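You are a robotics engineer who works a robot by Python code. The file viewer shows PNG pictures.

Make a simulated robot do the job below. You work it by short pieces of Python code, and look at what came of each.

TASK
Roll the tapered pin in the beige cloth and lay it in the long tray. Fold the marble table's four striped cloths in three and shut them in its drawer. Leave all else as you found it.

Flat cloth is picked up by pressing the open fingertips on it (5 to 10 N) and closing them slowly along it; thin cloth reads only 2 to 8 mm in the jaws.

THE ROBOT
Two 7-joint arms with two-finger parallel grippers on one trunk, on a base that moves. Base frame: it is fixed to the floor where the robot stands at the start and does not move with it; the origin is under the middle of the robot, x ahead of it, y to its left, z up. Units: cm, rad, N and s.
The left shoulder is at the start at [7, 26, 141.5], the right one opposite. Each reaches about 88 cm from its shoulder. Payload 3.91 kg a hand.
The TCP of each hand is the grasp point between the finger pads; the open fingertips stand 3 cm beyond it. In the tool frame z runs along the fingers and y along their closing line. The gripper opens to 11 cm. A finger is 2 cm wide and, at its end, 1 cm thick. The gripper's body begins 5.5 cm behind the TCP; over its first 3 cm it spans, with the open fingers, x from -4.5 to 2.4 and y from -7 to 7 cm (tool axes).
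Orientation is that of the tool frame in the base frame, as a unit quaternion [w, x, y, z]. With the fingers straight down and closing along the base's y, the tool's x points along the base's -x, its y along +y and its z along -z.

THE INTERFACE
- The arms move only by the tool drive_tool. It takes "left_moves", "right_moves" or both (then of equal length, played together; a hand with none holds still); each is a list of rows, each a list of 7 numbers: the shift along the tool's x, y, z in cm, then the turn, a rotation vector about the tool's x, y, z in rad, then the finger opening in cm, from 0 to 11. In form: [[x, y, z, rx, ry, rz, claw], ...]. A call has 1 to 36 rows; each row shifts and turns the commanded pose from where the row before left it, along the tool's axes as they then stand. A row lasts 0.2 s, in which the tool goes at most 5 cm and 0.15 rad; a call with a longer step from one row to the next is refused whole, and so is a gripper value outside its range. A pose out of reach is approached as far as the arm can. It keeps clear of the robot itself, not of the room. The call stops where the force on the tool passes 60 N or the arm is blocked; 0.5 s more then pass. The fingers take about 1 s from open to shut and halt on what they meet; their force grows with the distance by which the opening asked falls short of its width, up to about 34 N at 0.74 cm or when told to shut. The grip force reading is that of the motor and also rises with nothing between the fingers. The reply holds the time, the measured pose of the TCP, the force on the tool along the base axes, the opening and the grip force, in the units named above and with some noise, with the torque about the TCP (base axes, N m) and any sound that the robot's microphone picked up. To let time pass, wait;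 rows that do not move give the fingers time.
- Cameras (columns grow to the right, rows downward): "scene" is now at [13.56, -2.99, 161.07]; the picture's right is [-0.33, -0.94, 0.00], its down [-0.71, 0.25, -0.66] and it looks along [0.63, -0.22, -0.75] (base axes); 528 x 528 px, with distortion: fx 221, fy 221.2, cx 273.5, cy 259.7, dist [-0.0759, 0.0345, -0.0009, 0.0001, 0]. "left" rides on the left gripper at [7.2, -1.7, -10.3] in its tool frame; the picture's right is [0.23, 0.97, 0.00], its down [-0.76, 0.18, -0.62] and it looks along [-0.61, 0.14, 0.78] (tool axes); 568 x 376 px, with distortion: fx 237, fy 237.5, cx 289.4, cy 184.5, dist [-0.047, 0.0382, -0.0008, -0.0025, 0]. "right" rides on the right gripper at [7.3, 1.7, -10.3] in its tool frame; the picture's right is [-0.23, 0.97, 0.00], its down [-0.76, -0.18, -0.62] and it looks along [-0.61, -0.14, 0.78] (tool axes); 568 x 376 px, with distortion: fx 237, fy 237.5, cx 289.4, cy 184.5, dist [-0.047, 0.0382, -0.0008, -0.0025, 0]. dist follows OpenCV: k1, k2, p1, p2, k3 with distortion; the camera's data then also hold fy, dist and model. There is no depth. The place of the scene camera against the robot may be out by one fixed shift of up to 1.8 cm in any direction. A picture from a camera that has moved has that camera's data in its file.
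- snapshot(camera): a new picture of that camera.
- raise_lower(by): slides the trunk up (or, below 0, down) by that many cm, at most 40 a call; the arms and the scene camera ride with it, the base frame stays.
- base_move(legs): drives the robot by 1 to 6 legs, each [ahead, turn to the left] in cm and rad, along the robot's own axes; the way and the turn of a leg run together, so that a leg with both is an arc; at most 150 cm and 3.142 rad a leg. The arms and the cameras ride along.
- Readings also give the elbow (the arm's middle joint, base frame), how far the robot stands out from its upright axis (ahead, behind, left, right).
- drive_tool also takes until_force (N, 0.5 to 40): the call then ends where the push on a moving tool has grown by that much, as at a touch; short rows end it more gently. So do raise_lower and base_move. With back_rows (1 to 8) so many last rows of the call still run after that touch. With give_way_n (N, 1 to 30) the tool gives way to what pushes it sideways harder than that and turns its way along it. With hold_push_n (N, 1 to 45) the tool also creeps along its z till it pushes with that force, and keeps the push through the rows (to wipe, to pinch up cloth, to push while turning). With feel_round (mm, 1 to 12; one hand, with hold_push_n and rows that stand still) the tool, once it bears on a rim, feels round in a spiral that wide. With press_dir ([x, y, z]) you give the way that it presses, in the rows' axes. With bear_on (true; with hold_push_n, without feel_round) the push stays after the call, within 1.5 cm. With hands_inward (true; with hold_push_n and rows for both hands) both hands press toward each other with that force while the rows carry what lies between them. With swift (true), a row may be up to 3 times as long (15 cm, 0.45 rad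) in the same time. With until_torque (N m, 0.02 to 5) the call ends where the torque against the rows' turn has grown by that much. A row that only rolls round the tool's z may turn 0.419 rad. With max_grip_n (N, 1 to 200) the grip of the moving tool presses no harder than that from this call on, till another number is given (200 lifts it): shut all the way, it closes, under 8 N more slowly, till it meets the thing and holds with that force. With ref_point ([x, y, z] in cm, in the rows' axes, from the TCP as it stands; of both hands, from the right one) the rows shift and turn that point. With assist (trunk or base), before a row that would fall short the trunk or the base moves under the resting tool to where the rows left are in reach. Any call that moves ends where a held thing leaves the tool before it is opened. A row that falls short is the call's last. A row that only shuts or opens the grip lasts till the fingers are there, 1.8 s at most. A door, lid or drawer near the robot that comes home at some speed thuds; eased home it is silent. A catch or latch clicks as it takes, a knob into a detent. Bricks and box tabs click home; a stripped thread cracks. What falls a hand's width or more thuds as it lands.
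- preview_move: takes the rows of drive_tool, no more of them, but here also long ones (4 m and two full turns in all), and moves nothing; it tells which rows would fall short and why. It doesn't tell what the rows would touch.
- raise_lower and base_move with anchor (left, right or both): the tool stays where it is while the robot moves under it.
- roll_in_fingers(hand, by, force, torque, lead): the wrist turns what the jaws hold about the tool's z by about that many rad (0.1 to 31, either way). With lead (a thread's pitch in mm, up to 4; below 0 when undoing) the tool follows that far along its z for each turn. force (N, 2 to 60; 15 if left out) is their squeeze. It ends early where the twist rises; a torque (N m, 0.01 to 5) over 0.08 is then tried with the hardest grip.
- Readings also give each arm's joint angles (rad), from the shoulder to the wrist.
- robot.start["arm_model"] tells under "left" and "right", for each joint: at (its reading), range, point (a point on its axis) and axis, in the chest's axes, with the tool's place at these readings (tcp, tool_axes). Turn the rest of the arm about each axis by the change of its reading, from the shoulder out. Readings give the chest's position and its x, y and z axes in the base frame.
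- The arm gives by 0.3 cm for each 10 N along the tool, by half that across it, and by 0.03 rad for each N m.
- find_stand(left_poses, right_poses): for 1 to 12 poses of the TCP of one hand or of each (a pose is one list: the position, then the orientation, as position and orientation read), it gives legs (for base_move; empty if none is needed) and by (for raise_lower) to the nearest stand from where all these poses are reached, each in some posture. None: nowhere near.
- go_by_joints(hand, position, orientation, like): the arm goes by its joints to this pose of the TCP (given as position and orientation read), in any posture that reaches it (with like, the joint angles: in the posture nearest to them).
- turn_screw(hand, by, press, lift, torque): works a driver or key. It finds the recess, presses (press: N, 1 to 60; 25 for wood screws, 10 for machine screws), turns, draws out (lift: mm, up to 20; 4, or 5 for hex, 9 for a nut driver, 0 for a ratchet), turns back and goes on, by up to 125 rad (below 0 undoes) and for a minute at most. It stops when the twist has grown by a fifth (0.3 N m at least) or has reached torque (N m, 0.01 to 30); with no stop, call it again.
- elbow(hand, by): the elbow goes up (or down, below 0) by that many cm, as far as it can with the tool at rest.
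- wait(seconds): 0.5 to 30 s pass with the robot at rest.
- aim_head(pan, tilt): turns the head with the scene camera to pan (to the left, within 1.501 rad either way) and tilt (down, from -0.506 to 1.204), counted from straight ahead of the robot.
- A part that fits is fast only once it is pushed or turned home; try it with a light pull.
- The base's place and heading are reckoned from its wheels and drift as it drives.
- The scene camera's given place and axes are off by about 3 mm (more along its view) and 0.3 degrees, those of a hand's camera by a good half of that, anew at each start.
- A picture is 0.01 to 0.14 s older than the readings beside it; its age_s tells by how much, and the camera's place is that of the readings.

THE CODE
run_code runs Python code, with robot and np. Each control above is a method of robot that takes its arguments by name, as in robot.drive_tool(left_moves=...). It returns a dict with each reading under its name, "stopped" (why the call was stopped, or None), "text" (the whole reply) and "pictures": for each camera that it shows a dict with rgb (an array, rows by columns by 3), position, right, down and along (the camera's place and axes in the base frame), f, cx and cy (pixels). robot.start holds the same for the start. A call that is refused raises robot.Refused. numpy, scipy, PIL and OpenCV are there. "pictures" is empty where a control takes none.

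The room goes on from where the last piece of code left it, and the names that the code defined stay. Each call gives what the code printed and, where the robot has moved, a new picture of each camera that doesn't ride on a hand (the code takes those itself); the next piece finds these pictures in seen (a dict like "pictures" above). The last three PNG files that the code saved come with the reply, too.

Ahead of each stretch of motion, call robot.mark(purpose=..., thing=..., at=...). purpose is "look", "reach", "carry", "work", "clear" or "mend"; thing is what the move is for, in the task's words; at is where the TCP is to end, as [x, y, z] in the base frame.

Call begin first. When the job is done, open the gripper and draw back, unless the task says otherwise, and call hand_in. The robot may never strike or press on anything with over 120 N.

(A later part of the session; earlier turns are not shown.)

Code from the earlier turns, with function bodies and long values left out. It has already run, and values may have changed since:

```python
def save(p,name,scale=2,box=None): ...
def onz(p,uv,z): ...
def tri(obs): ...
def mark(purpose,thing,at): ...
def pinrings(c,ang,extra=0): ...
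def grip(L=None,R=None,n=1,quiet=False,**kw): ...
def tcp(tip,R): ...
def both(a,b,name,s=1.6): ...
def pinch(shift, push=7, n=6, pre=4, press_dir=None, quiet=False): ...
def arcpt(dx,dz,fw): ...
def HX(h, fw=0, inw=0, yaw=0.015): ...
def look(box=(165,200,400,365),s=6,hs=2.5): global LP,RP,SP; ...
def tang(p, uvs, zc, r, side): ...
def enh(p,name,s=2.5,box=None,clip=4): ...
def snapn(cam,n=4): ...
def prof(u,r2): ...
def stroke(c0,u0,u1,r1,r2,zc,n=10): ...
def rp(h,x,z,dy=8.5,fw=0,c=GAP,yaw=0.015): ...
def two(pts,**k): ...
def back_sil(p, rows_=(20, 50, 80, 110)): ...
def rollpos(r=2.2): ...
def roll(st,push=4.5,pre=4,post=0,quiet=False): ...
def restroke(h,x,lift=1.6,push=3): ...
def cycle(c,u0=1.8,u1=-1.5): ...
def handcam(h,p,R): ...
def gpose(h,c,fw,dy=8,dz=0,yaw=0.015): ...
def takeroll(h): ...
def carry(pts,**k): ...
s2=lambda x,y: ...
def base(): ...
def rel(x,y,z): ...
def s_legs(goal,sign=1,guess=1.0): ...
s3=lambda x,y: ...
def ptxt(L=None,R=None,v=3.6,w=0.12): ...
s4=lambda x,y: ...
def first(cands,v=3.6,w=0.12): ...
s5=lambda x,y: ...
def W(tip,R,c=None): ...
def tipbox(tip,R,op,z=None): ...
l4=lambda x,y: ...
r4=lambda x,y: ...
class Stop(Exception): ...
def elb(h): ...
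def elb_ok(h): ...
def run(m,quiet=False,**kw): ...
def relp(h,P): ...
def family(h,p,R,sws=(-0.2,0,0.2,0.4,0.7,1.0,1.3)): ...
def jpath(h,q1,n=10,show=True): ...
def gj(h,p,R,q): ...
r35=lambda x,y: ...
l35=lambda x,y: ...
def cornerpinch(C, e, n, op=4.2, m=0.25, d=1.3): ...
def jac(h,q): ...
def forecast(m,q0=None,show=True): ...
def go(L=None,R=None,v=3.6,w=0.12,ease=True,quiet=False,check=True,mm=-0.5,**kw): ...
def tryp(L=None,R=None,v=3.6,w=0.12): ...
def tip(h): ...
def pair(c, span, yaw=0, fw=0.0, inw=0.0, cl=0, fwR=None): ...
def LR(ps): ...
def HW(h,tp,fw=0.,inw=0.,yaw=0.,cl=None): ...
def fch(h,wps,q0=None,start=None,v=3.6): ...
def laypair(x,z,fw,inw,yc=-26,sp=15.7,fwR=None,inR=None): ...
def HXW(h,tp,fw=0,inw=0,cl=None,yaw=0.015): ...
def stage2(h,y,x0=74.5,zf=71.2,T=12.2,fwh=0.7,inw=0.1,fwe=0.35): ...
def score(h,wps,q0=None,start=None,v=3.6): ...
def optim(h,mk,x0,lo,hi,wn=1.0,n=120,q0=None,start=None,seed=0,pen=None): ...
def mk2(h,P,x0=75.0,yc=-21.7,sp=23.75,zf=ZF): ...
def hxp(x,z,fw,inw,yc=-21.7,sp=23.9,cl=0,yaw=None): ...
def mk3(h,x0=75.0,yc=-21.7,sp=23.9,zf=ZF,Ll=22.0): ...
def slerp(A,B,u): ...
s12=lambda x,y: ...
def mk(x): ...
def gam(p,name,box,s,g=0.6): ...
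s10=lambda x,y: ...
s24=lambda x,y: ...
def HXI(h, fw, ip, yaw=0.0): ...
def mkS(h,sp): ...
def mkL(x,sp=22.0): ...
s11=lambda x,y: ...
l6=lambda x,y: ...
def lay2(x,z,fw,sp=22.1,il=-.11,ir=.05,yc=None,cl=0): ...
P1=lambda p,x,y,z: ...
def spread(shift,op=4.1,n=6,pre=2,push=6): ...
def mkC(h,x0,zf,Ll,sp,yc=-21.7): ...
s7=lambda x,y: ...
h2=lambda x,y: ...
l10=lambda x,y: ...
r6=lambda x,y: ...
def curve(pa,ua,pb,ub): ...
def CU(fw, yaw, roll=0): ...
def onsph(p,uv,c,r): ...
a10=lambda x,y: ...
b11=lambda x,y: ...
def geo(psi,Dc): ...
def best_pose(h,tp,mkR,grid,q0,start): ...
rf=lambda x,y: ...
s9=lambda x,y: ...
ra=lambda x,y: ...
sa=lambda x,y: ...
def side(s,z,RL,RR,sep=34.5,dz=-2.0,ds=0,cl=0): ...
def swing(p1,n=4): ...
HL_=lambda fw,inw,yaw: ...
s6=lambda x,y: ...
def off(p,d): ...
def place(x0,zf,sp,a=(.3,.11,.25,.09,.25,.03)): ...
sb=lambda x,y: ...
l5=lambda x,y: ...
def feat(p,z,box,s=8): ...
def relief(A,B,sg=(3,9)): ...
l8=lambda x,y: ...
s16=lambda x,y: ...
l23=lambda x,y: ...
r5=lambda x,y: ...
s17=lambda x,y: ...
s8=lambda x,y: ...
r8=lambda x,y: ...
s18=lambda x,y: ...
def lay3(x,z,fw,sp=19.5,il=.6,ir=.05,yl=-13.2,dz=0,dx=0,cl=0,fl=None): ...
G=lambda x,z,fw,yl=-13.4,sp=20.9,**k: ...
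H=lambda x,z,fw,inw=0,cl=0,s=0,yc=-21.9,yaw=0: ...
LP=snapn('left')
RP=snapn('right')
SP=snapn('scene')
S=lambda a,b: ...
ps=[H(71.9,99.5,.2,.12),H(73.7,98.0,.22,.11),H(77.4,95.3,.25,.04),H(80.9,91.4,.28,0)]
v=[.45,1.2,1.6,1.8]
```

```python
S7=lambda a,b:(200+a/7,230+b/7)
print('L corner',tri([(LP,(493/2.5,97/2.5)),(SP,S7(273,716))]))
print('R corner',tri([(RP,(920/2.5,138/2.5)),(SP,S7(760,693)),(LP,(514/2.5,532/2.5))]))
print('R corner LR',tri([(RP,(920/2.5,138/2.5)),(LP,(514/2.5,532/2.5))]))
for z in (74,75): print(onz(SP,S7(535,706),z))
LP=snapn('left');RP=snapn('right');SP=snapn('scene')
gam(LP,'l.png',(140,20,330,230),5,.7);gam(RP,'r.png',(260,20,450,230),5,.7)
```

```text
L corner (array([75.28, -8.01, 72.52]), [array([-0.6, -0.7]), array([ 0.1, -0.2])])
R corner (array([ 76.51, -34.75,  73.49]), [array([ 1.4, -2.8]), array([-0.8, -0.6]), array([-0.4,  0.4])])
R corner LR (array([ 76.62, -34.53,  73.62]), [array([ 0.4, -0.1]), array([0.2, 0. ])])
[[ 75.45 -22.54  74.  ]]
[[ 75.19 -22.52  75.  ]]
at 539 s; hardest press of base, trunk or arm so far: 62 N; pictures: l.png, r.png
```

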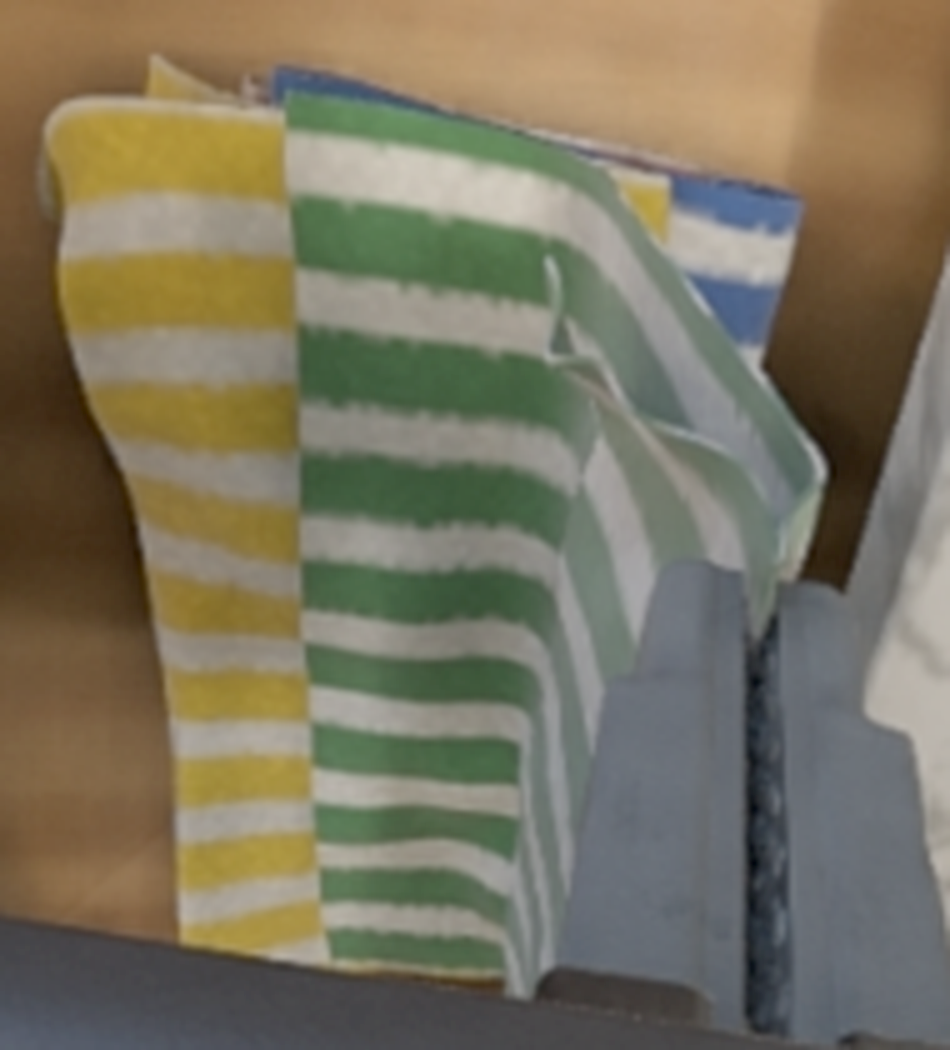

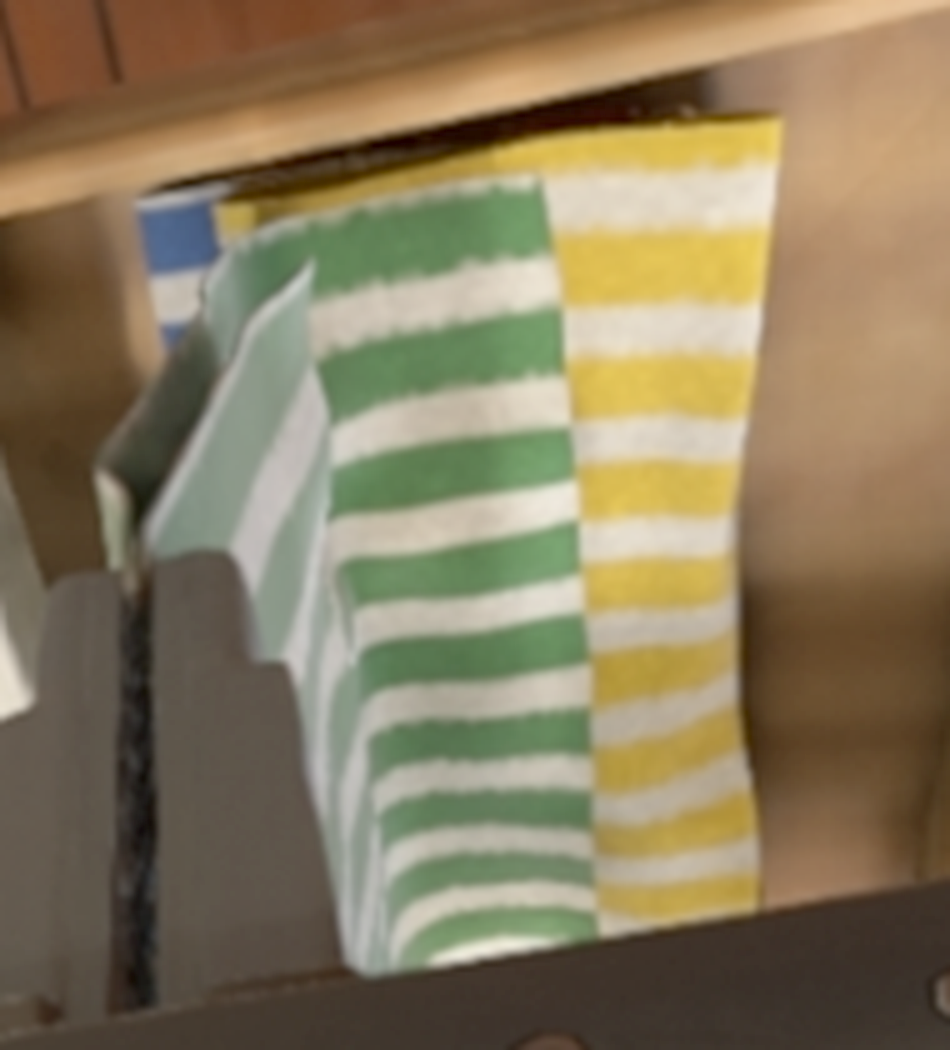

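```python
x0=75.9;zf=73.3
ps=[H(x0+8.8,zf+15.3,.29,0,yaw=.025),H(x0+11.7,zf+12.5,.3,0,yaw=.04)]
v=[1.8,1.5]
tryp(**LR(ps),v=v)
mark('work','green striped cloth',[87.2,-34.2,88.6])
r=go(**LR(ps),v=v)
look(box=(200,230,360,390),s=7)
```

```text
8 every row is in reach
  fc left margin 14.9 at [ 41.85  31.89 127.99] end [ 41.85  31.89 127.99] q [ 1.25  0.22 -2.14  1.62 -0.89 -0.64  1.39] err 0.01
  fc right margin 14.6 at [ 42.85  31.62 131.03] end [ 42.02  31.89 128.61] q [ 1.27  0.22 -2.17  1.6  -0.83 -0.6   1.28] err 0.01
t 540.7 stopped=None
 l p=[86.21, -9.61, 88.67] F=[-0.4, -0.3, -0.4] open=0.23 g=34.1 elb=[81.2, 9.7, 128.1] j=[1.255, 0.22, -2.147, 1.625, -0.885, -0.641, 1.393]
 r p=[87.24, -34.29, 88.62] F=[0.3, 0.0, -0.1] open=0.23 g=33.6 elb=[81.4, -54.0, 128.6] j=[1.271, 0.227, -2.168, 1.604, -0.822, -0.602, 1.286]
  >> left joints allow a turn about the tool's z of: [4.538, -5.236] | right joints allow a turn about the tool's z of: [5.236, -4.538] | hardest press of base, trunk or arm so far: 62 N | stops so far: 2
at 541 s; hardest press of base, trunk or arm so far: 62 N; pictures: scene, l.png, r.png, s.png
```

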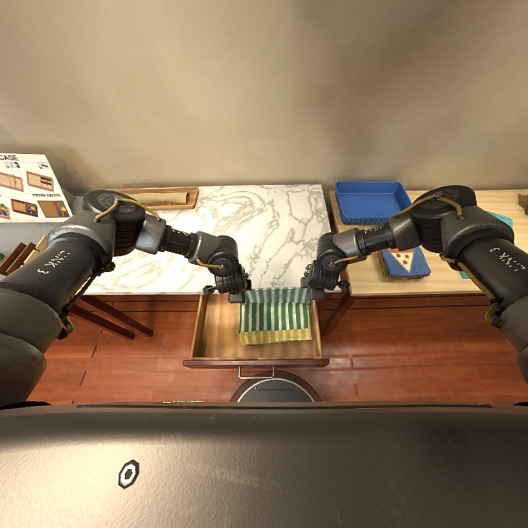

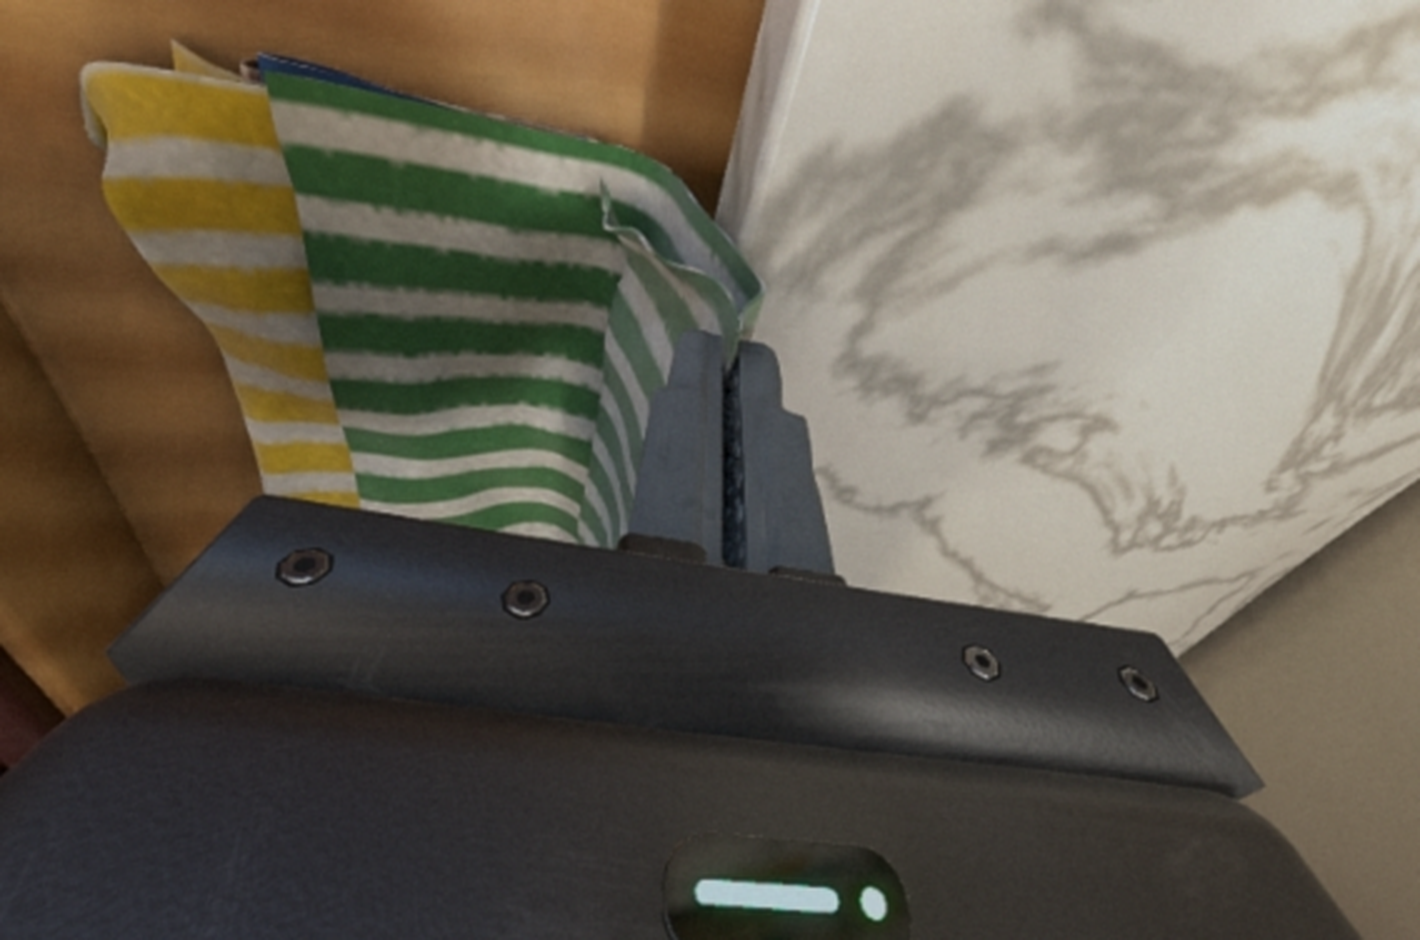

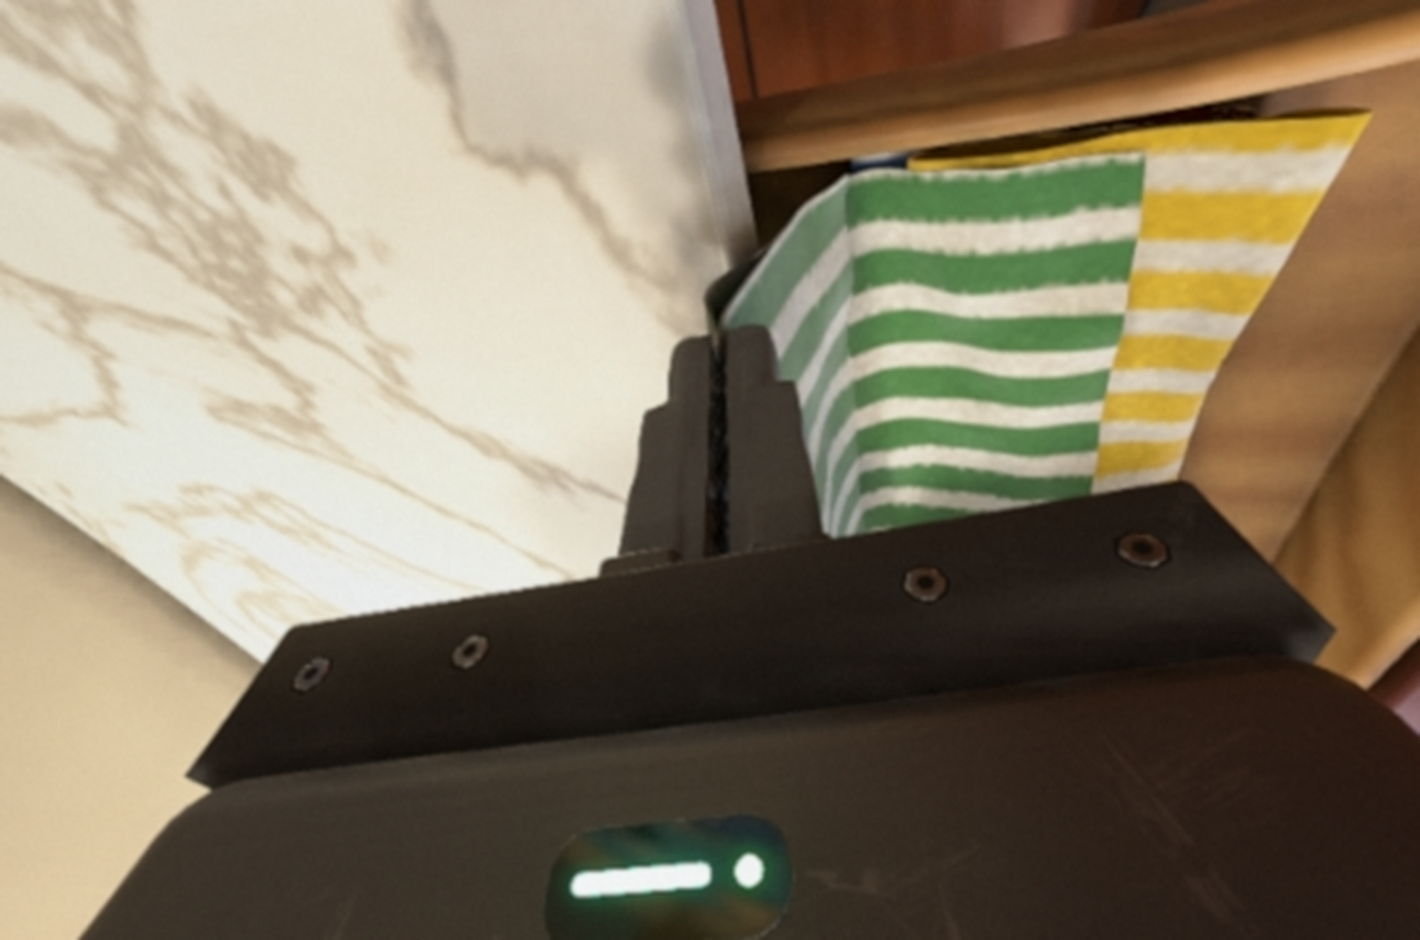

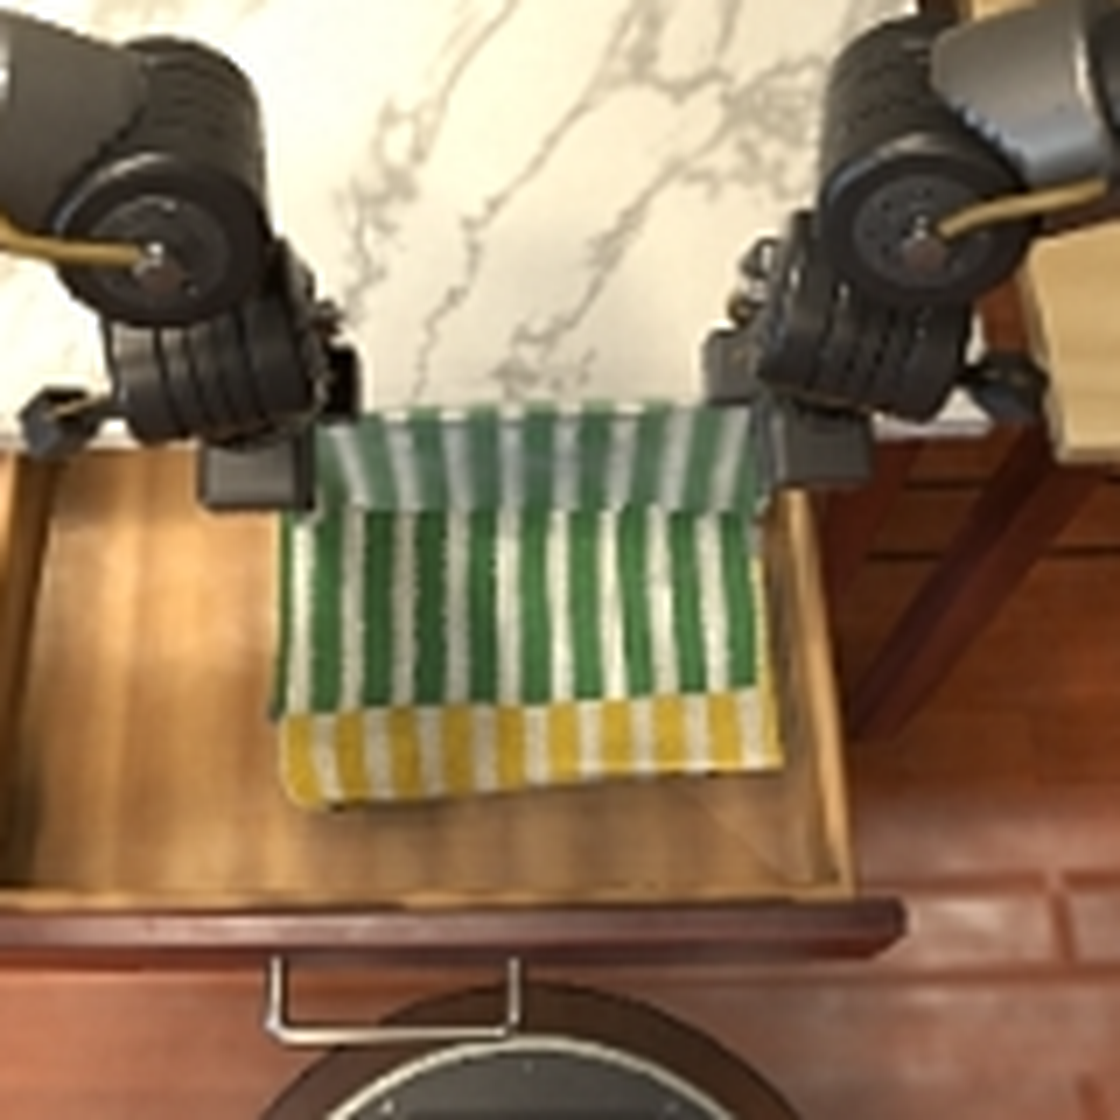

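```python
print('R',tri([(RP,(846/2.5,175/2.5)),(SP,S7(760,520))]))
for z in (73.3,74,75): print(z,'Lc',onz(LP,(603/2.5,180/2.5),z),'Rc',onz(RP,(846/2.5,175/2.5),z),'mid',onz(SP,S7(540,510),z))
print(curve(LP,[(606/2.5,340/2.5),(598/2.5,410/2.5),(585/2.5,490/2.5)],SP,[S7(330,505),S7(420,511),S7(540,510),S7(700,512),S7(760,518)]))
print(curve(RP,[(850/2.5,250/2.5),(850/2.5,360/2.5),(857/2.5,440/2.5)],SP,[S7(330,505),S7(420,511),S7(540,510),S7(700,512),S7(760,518)]))
LP=snapn('left');SP=snapn('scene')
gam(LP,'l.png',(200,50,330,180),8,.7);gam(SP,'s.png',(230,280,320,340),14,.7)
```

```text
R (array([ 86.21, -35.5 ,  74.77]), [array([ 3. , -2.2]), array([-0.4, -0.7])])
73.3 Lc [[85.92 -9.06 73.3 ]] Rc [[ 86.72 -34.93  73.3 ]] mid [[ 87.13 -22.91  73.3 ]]
74 Lc [[85.79 -8.88 74.  ]] Rc [[ 86.61 -35.12  74.  ]] mid [[ 86.85 -22.9   74.  ]]
75 Lc [[85.61 -8.62 75.  ]] Rc [[ 86.45 -35.4   75.  ]] mid [[ 86.46 -22.88  75.  ]]
[[ 87.08 -16.14  73.2    0.1 ]
 [ 87.37 -20.55  72.64   0.  ]
 [ 87.37 -26.27  72.6    0.1 ]]
[[ 86.62 -32.29  74.22   0.1 ]
 [ 87.08 -26.61  73.33   0.1 ]
 [ 86.96 -21.98  73.67   0.1 ]]
at 541 s; hardest press of base, trunk or arm so far: 62 N; pictures: l.png, s.png
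```

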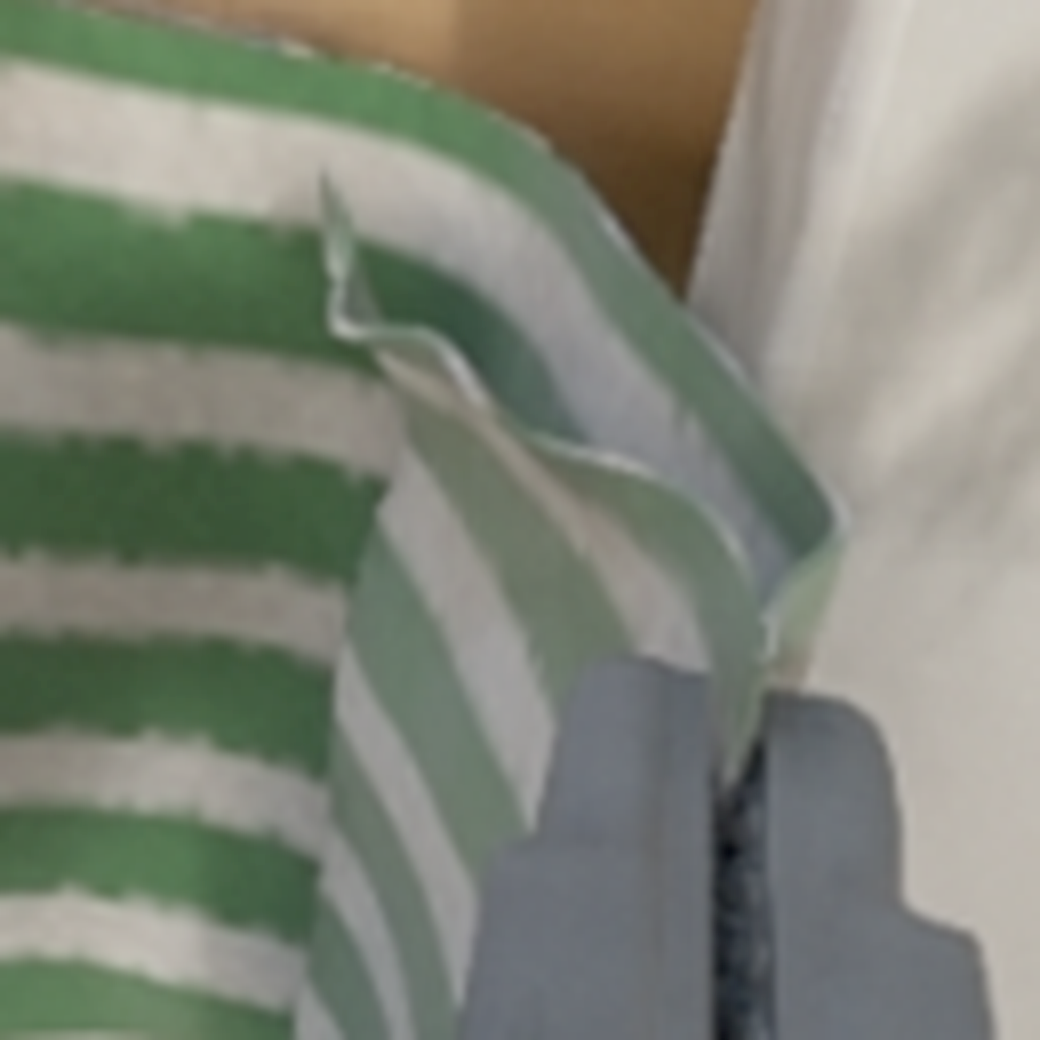

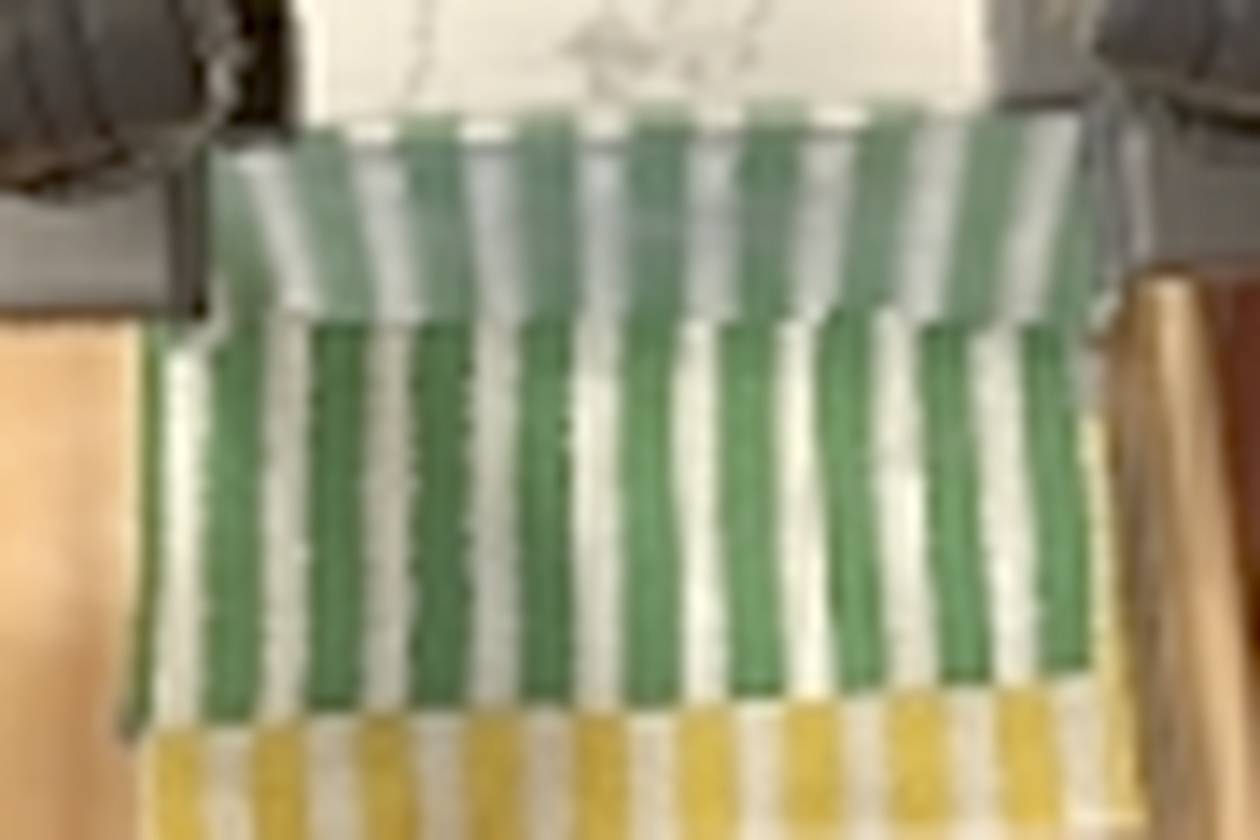

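```python
ps=[H(x0+9.6,zf+12.1,.3,0,yaw=.04),H(x0+5.8,zf+7.4,.28,0,yaw=.04),H(x0+2.6,zf+3.5,.25,0,yaw=.04),H(x0+.7,zf+1.4,.22,0,yaw=.04)]
v=[1.1,1.7,1.7,1.2]
tryp(**LR(ps),v=v)
mark('work','green striped cloth',[76.4,-34.2,77.6])
r=go(**LR(ps),v=v)
look(box=(200,230,360,390),s=7)
```

```text
13 every row is in reach
  fc left margin 13.4 at [ 37.42  30.35 119.26] end [ 37.42  30.35 119.26] q [ 1.    0.18 -2.26  1.52 -0.68 -0.74  1.32] err 0.01
  fc right margin 13.3 at [ 37.71  30.28 119.74] end [ 37.71  30.28 119.74] q [ 1.02  0.18 -2.28  1.5  -0.64 -0.7   1.22] err 0.01
t 543.9 stopped=None
 l p=[75.43, -9.59, 77.72] F=[0.0, -0.2, -0.2] open=0.23 g=34.2 elb=[75.2, 10.0, 117.9] j=[0.937, 0.227, -2.138, 1.51, -0.723, -0.787, 1.225]
 r p=[76.39, -34.27, 77.67] F=[0.3, -0.1, 0.5] open=0.23 g=34.4 elb=[75.7, -54.0, 118.3] j=[0.953, 0.227, -2.155, 1.494, -0.684, -0.75, 1.126]
  >> left joints allow a turn about the tool's z of: [4.538, -4.712] | right joints allow a turn about the tool's z of: [4.887, -4.363] | hardest press of base, trunk or arm so far: 62 N | stops so far: 2
at 544 s; hardest press of base, trunk or arm so far: 62 N; pictures: scene, l.png, r.png, s.png
```

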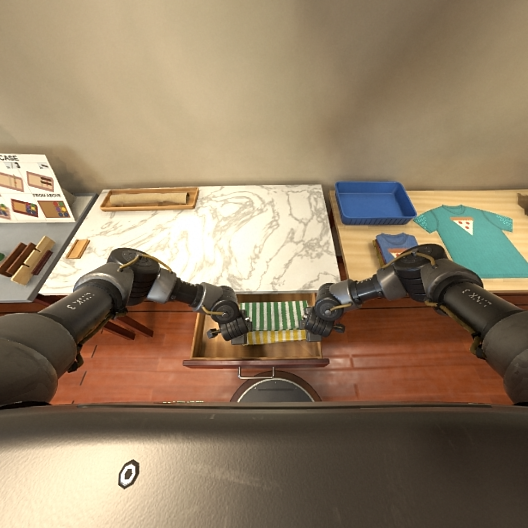

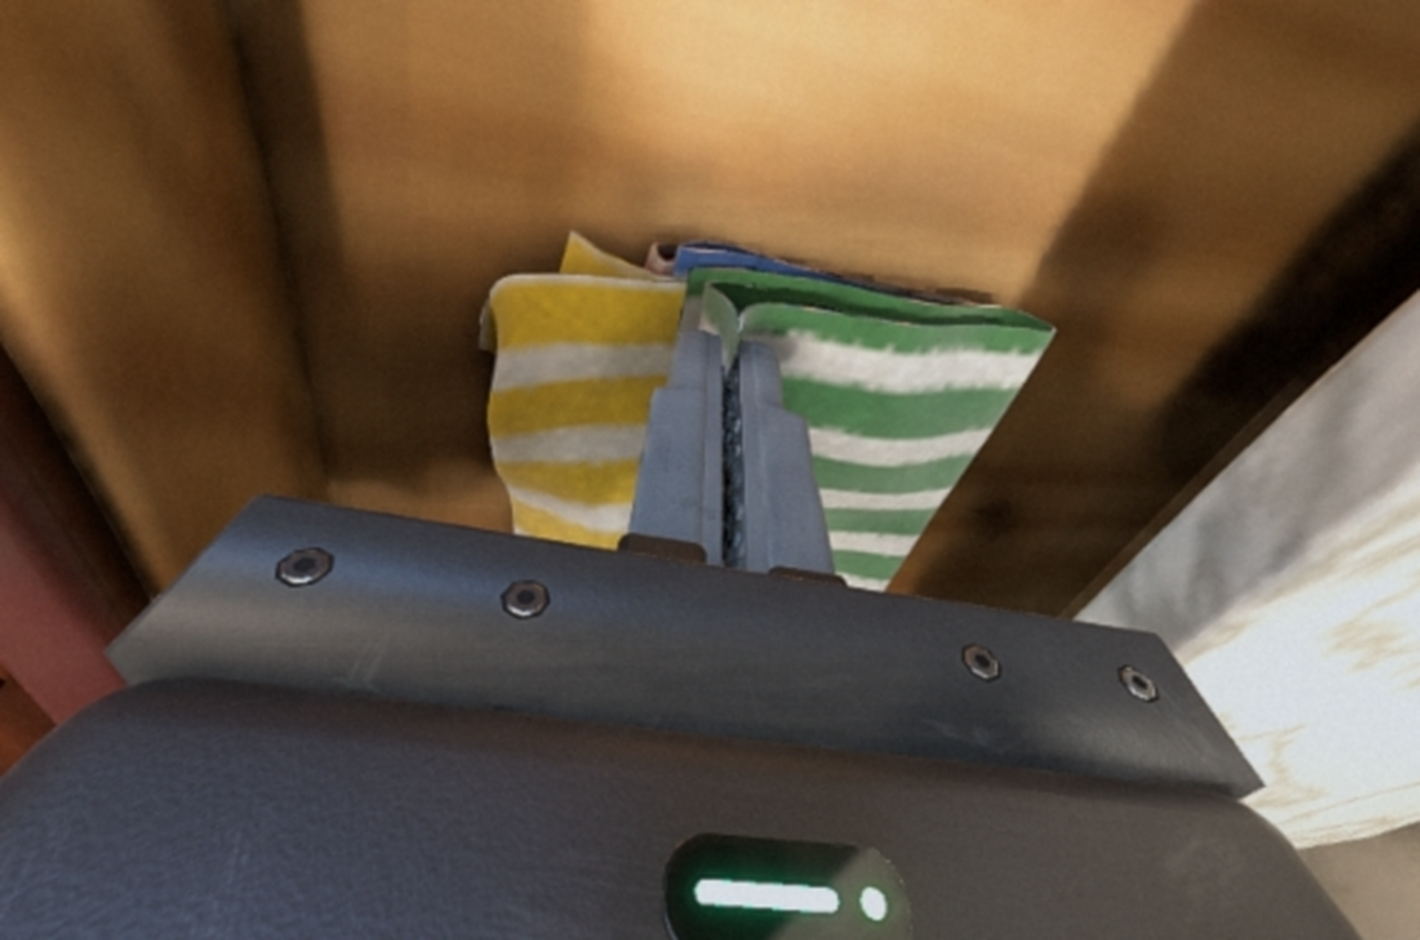

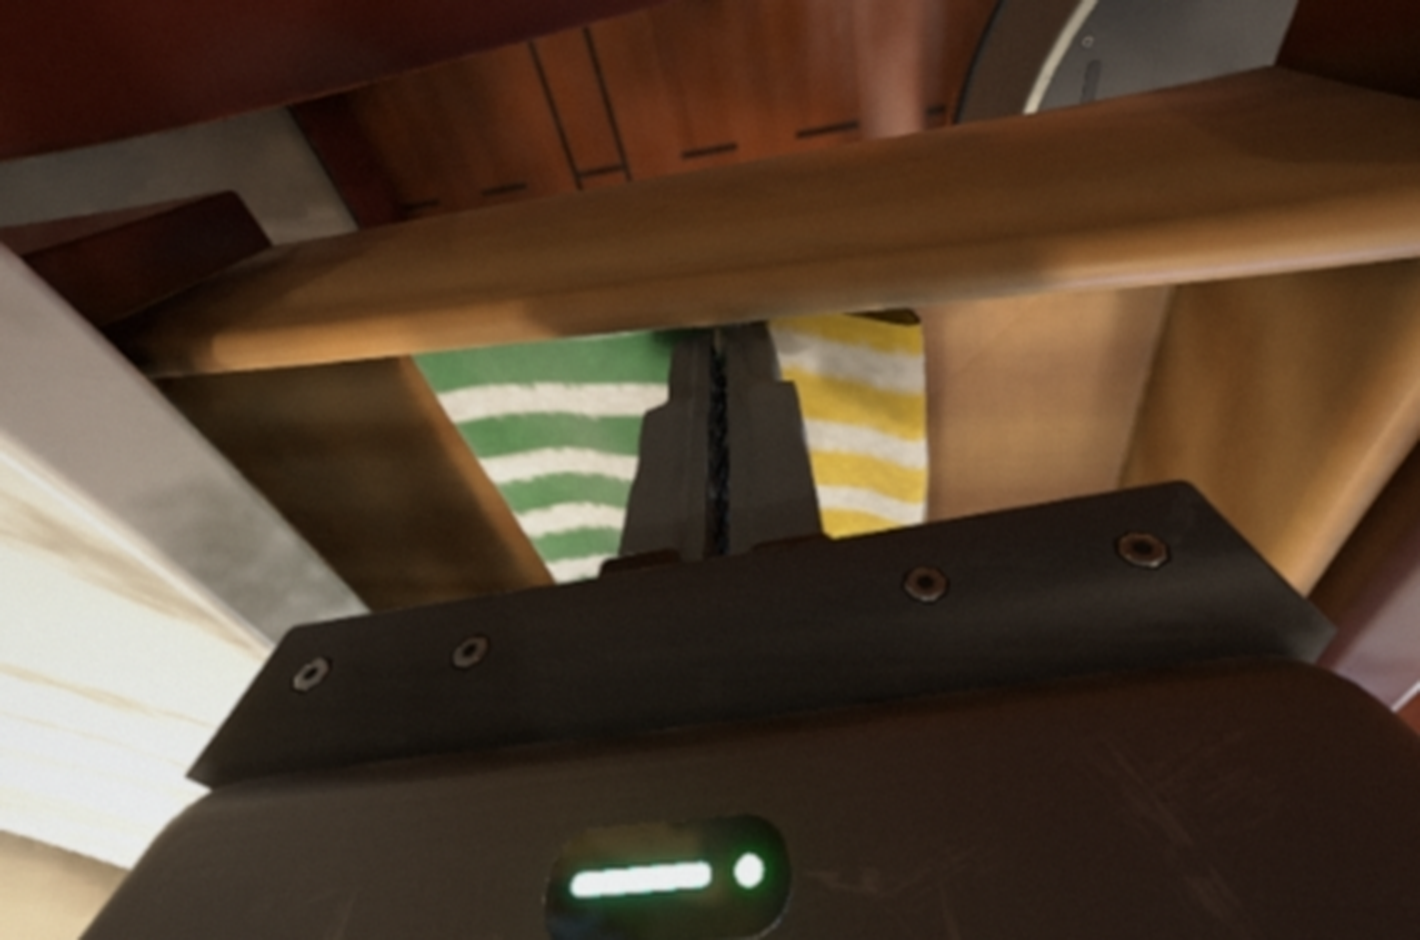

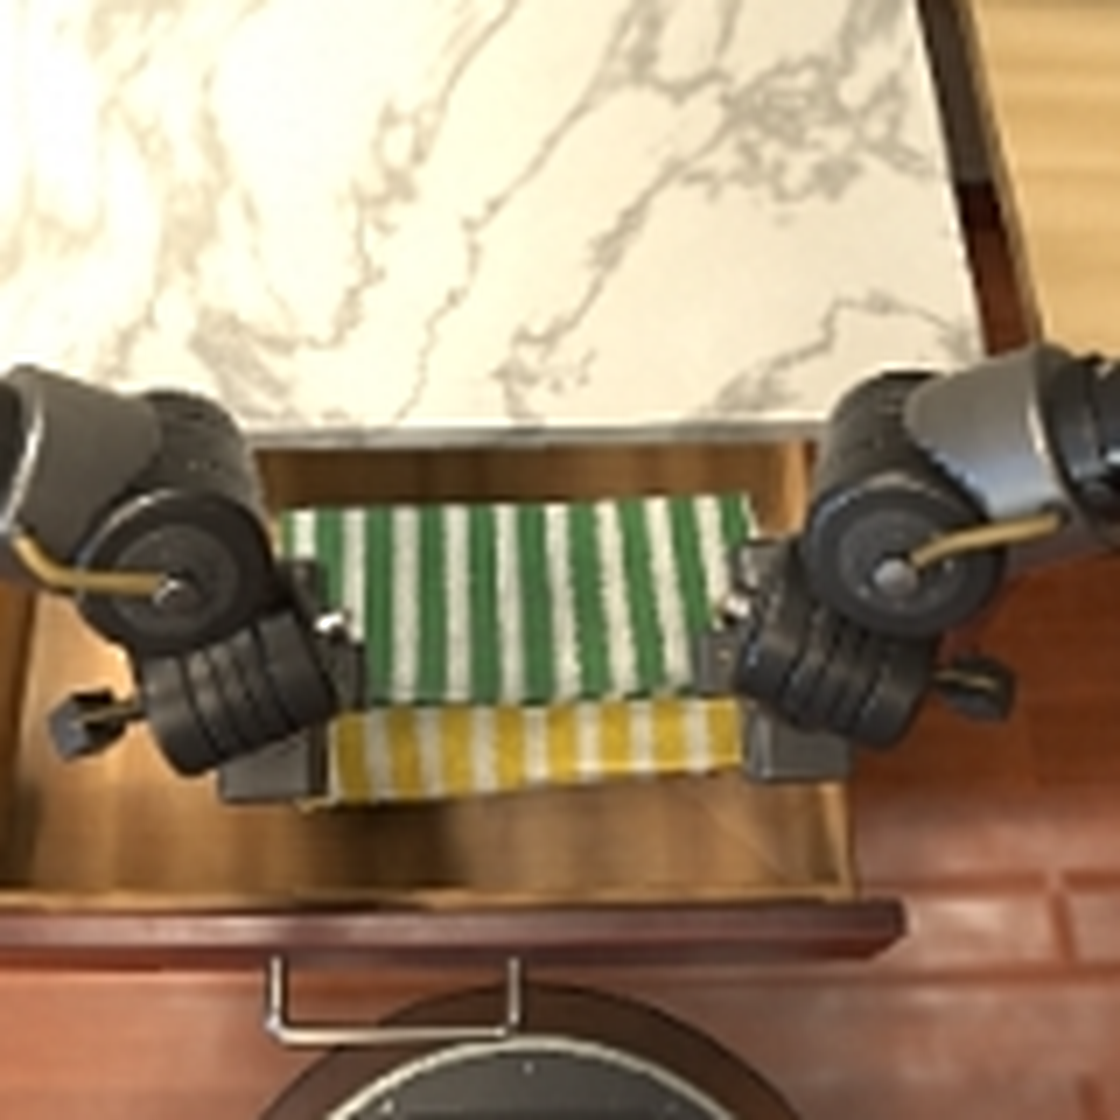

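```python
ps=[H(x0+.3,zf+2.1,.2,0,cl=3.6,yaw=.04),H(x0+.3,zf+5.4,.2,0,cl=4.2,s=.4,yaw=.04),hxp(76.5,87,.25,.1,sp=28,yaw=0,cl=4.2)]
v=[.3,2,3.2]
tryp(**LR(ps),v=v)
mark('clear','green striped cloth',[75.8,-36,90])
r=go(**LR(ps),v=v)
LP=snapn('left');RP=snapn('right');SP=snapn('scene')
save(LP,'l.png',2.5);save(RP,'r.png',2.5);gam(SP,'s.png',(225,285,330,360),12,.8)
```

```text
9 every row is in reach
  fc left margin 15.1 at [ 36.01  32.07 117.91] end [ 38.61  38.92 125.11] q [ 1.14  0.42 -2.06  1.98 -0.9  -0.85  1.37] err 0.01
  fc right margin 15.0 at [ 36.31  31.96 118.35] end [ 38.71  38.14 124.94] q [ 1.13  0.4  -2.06  1.97 -0.92 -0.86  1.39] err 0.01
t 546.2 stopped=None
 l p=[75.87, -7.39, 89.87] F=[-0.1, -0.1, -0.6] open=4.06 g=0.0 elb=[77.7, 17.1, 125.1] j=[1.136, 0.424, -2.058, 1.974, -0.899, -0.846, 1.361]
 r p=[75.83, -36.04, 89.92] F=[0.5, 0.2, 0.1] open=4.15 g=0.1 elb=[78.1, -60.1, 124.9] j=[1.136, 0.398, -2.056, 1.97, -0.934, -0.853, 1.401]
  >> left joints allow a turn about the tool's z of: [4.538, -1.745] | right joints allow a turn about the tool's z of: [1.745, -4.538] | hardest press of base, trunk or arm so far: 62 N | stops so far: 2
at 546 s; hardest press of base, trunk or arm so far: 62 N; pictures: scene, l.png, r.png, s.png
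```

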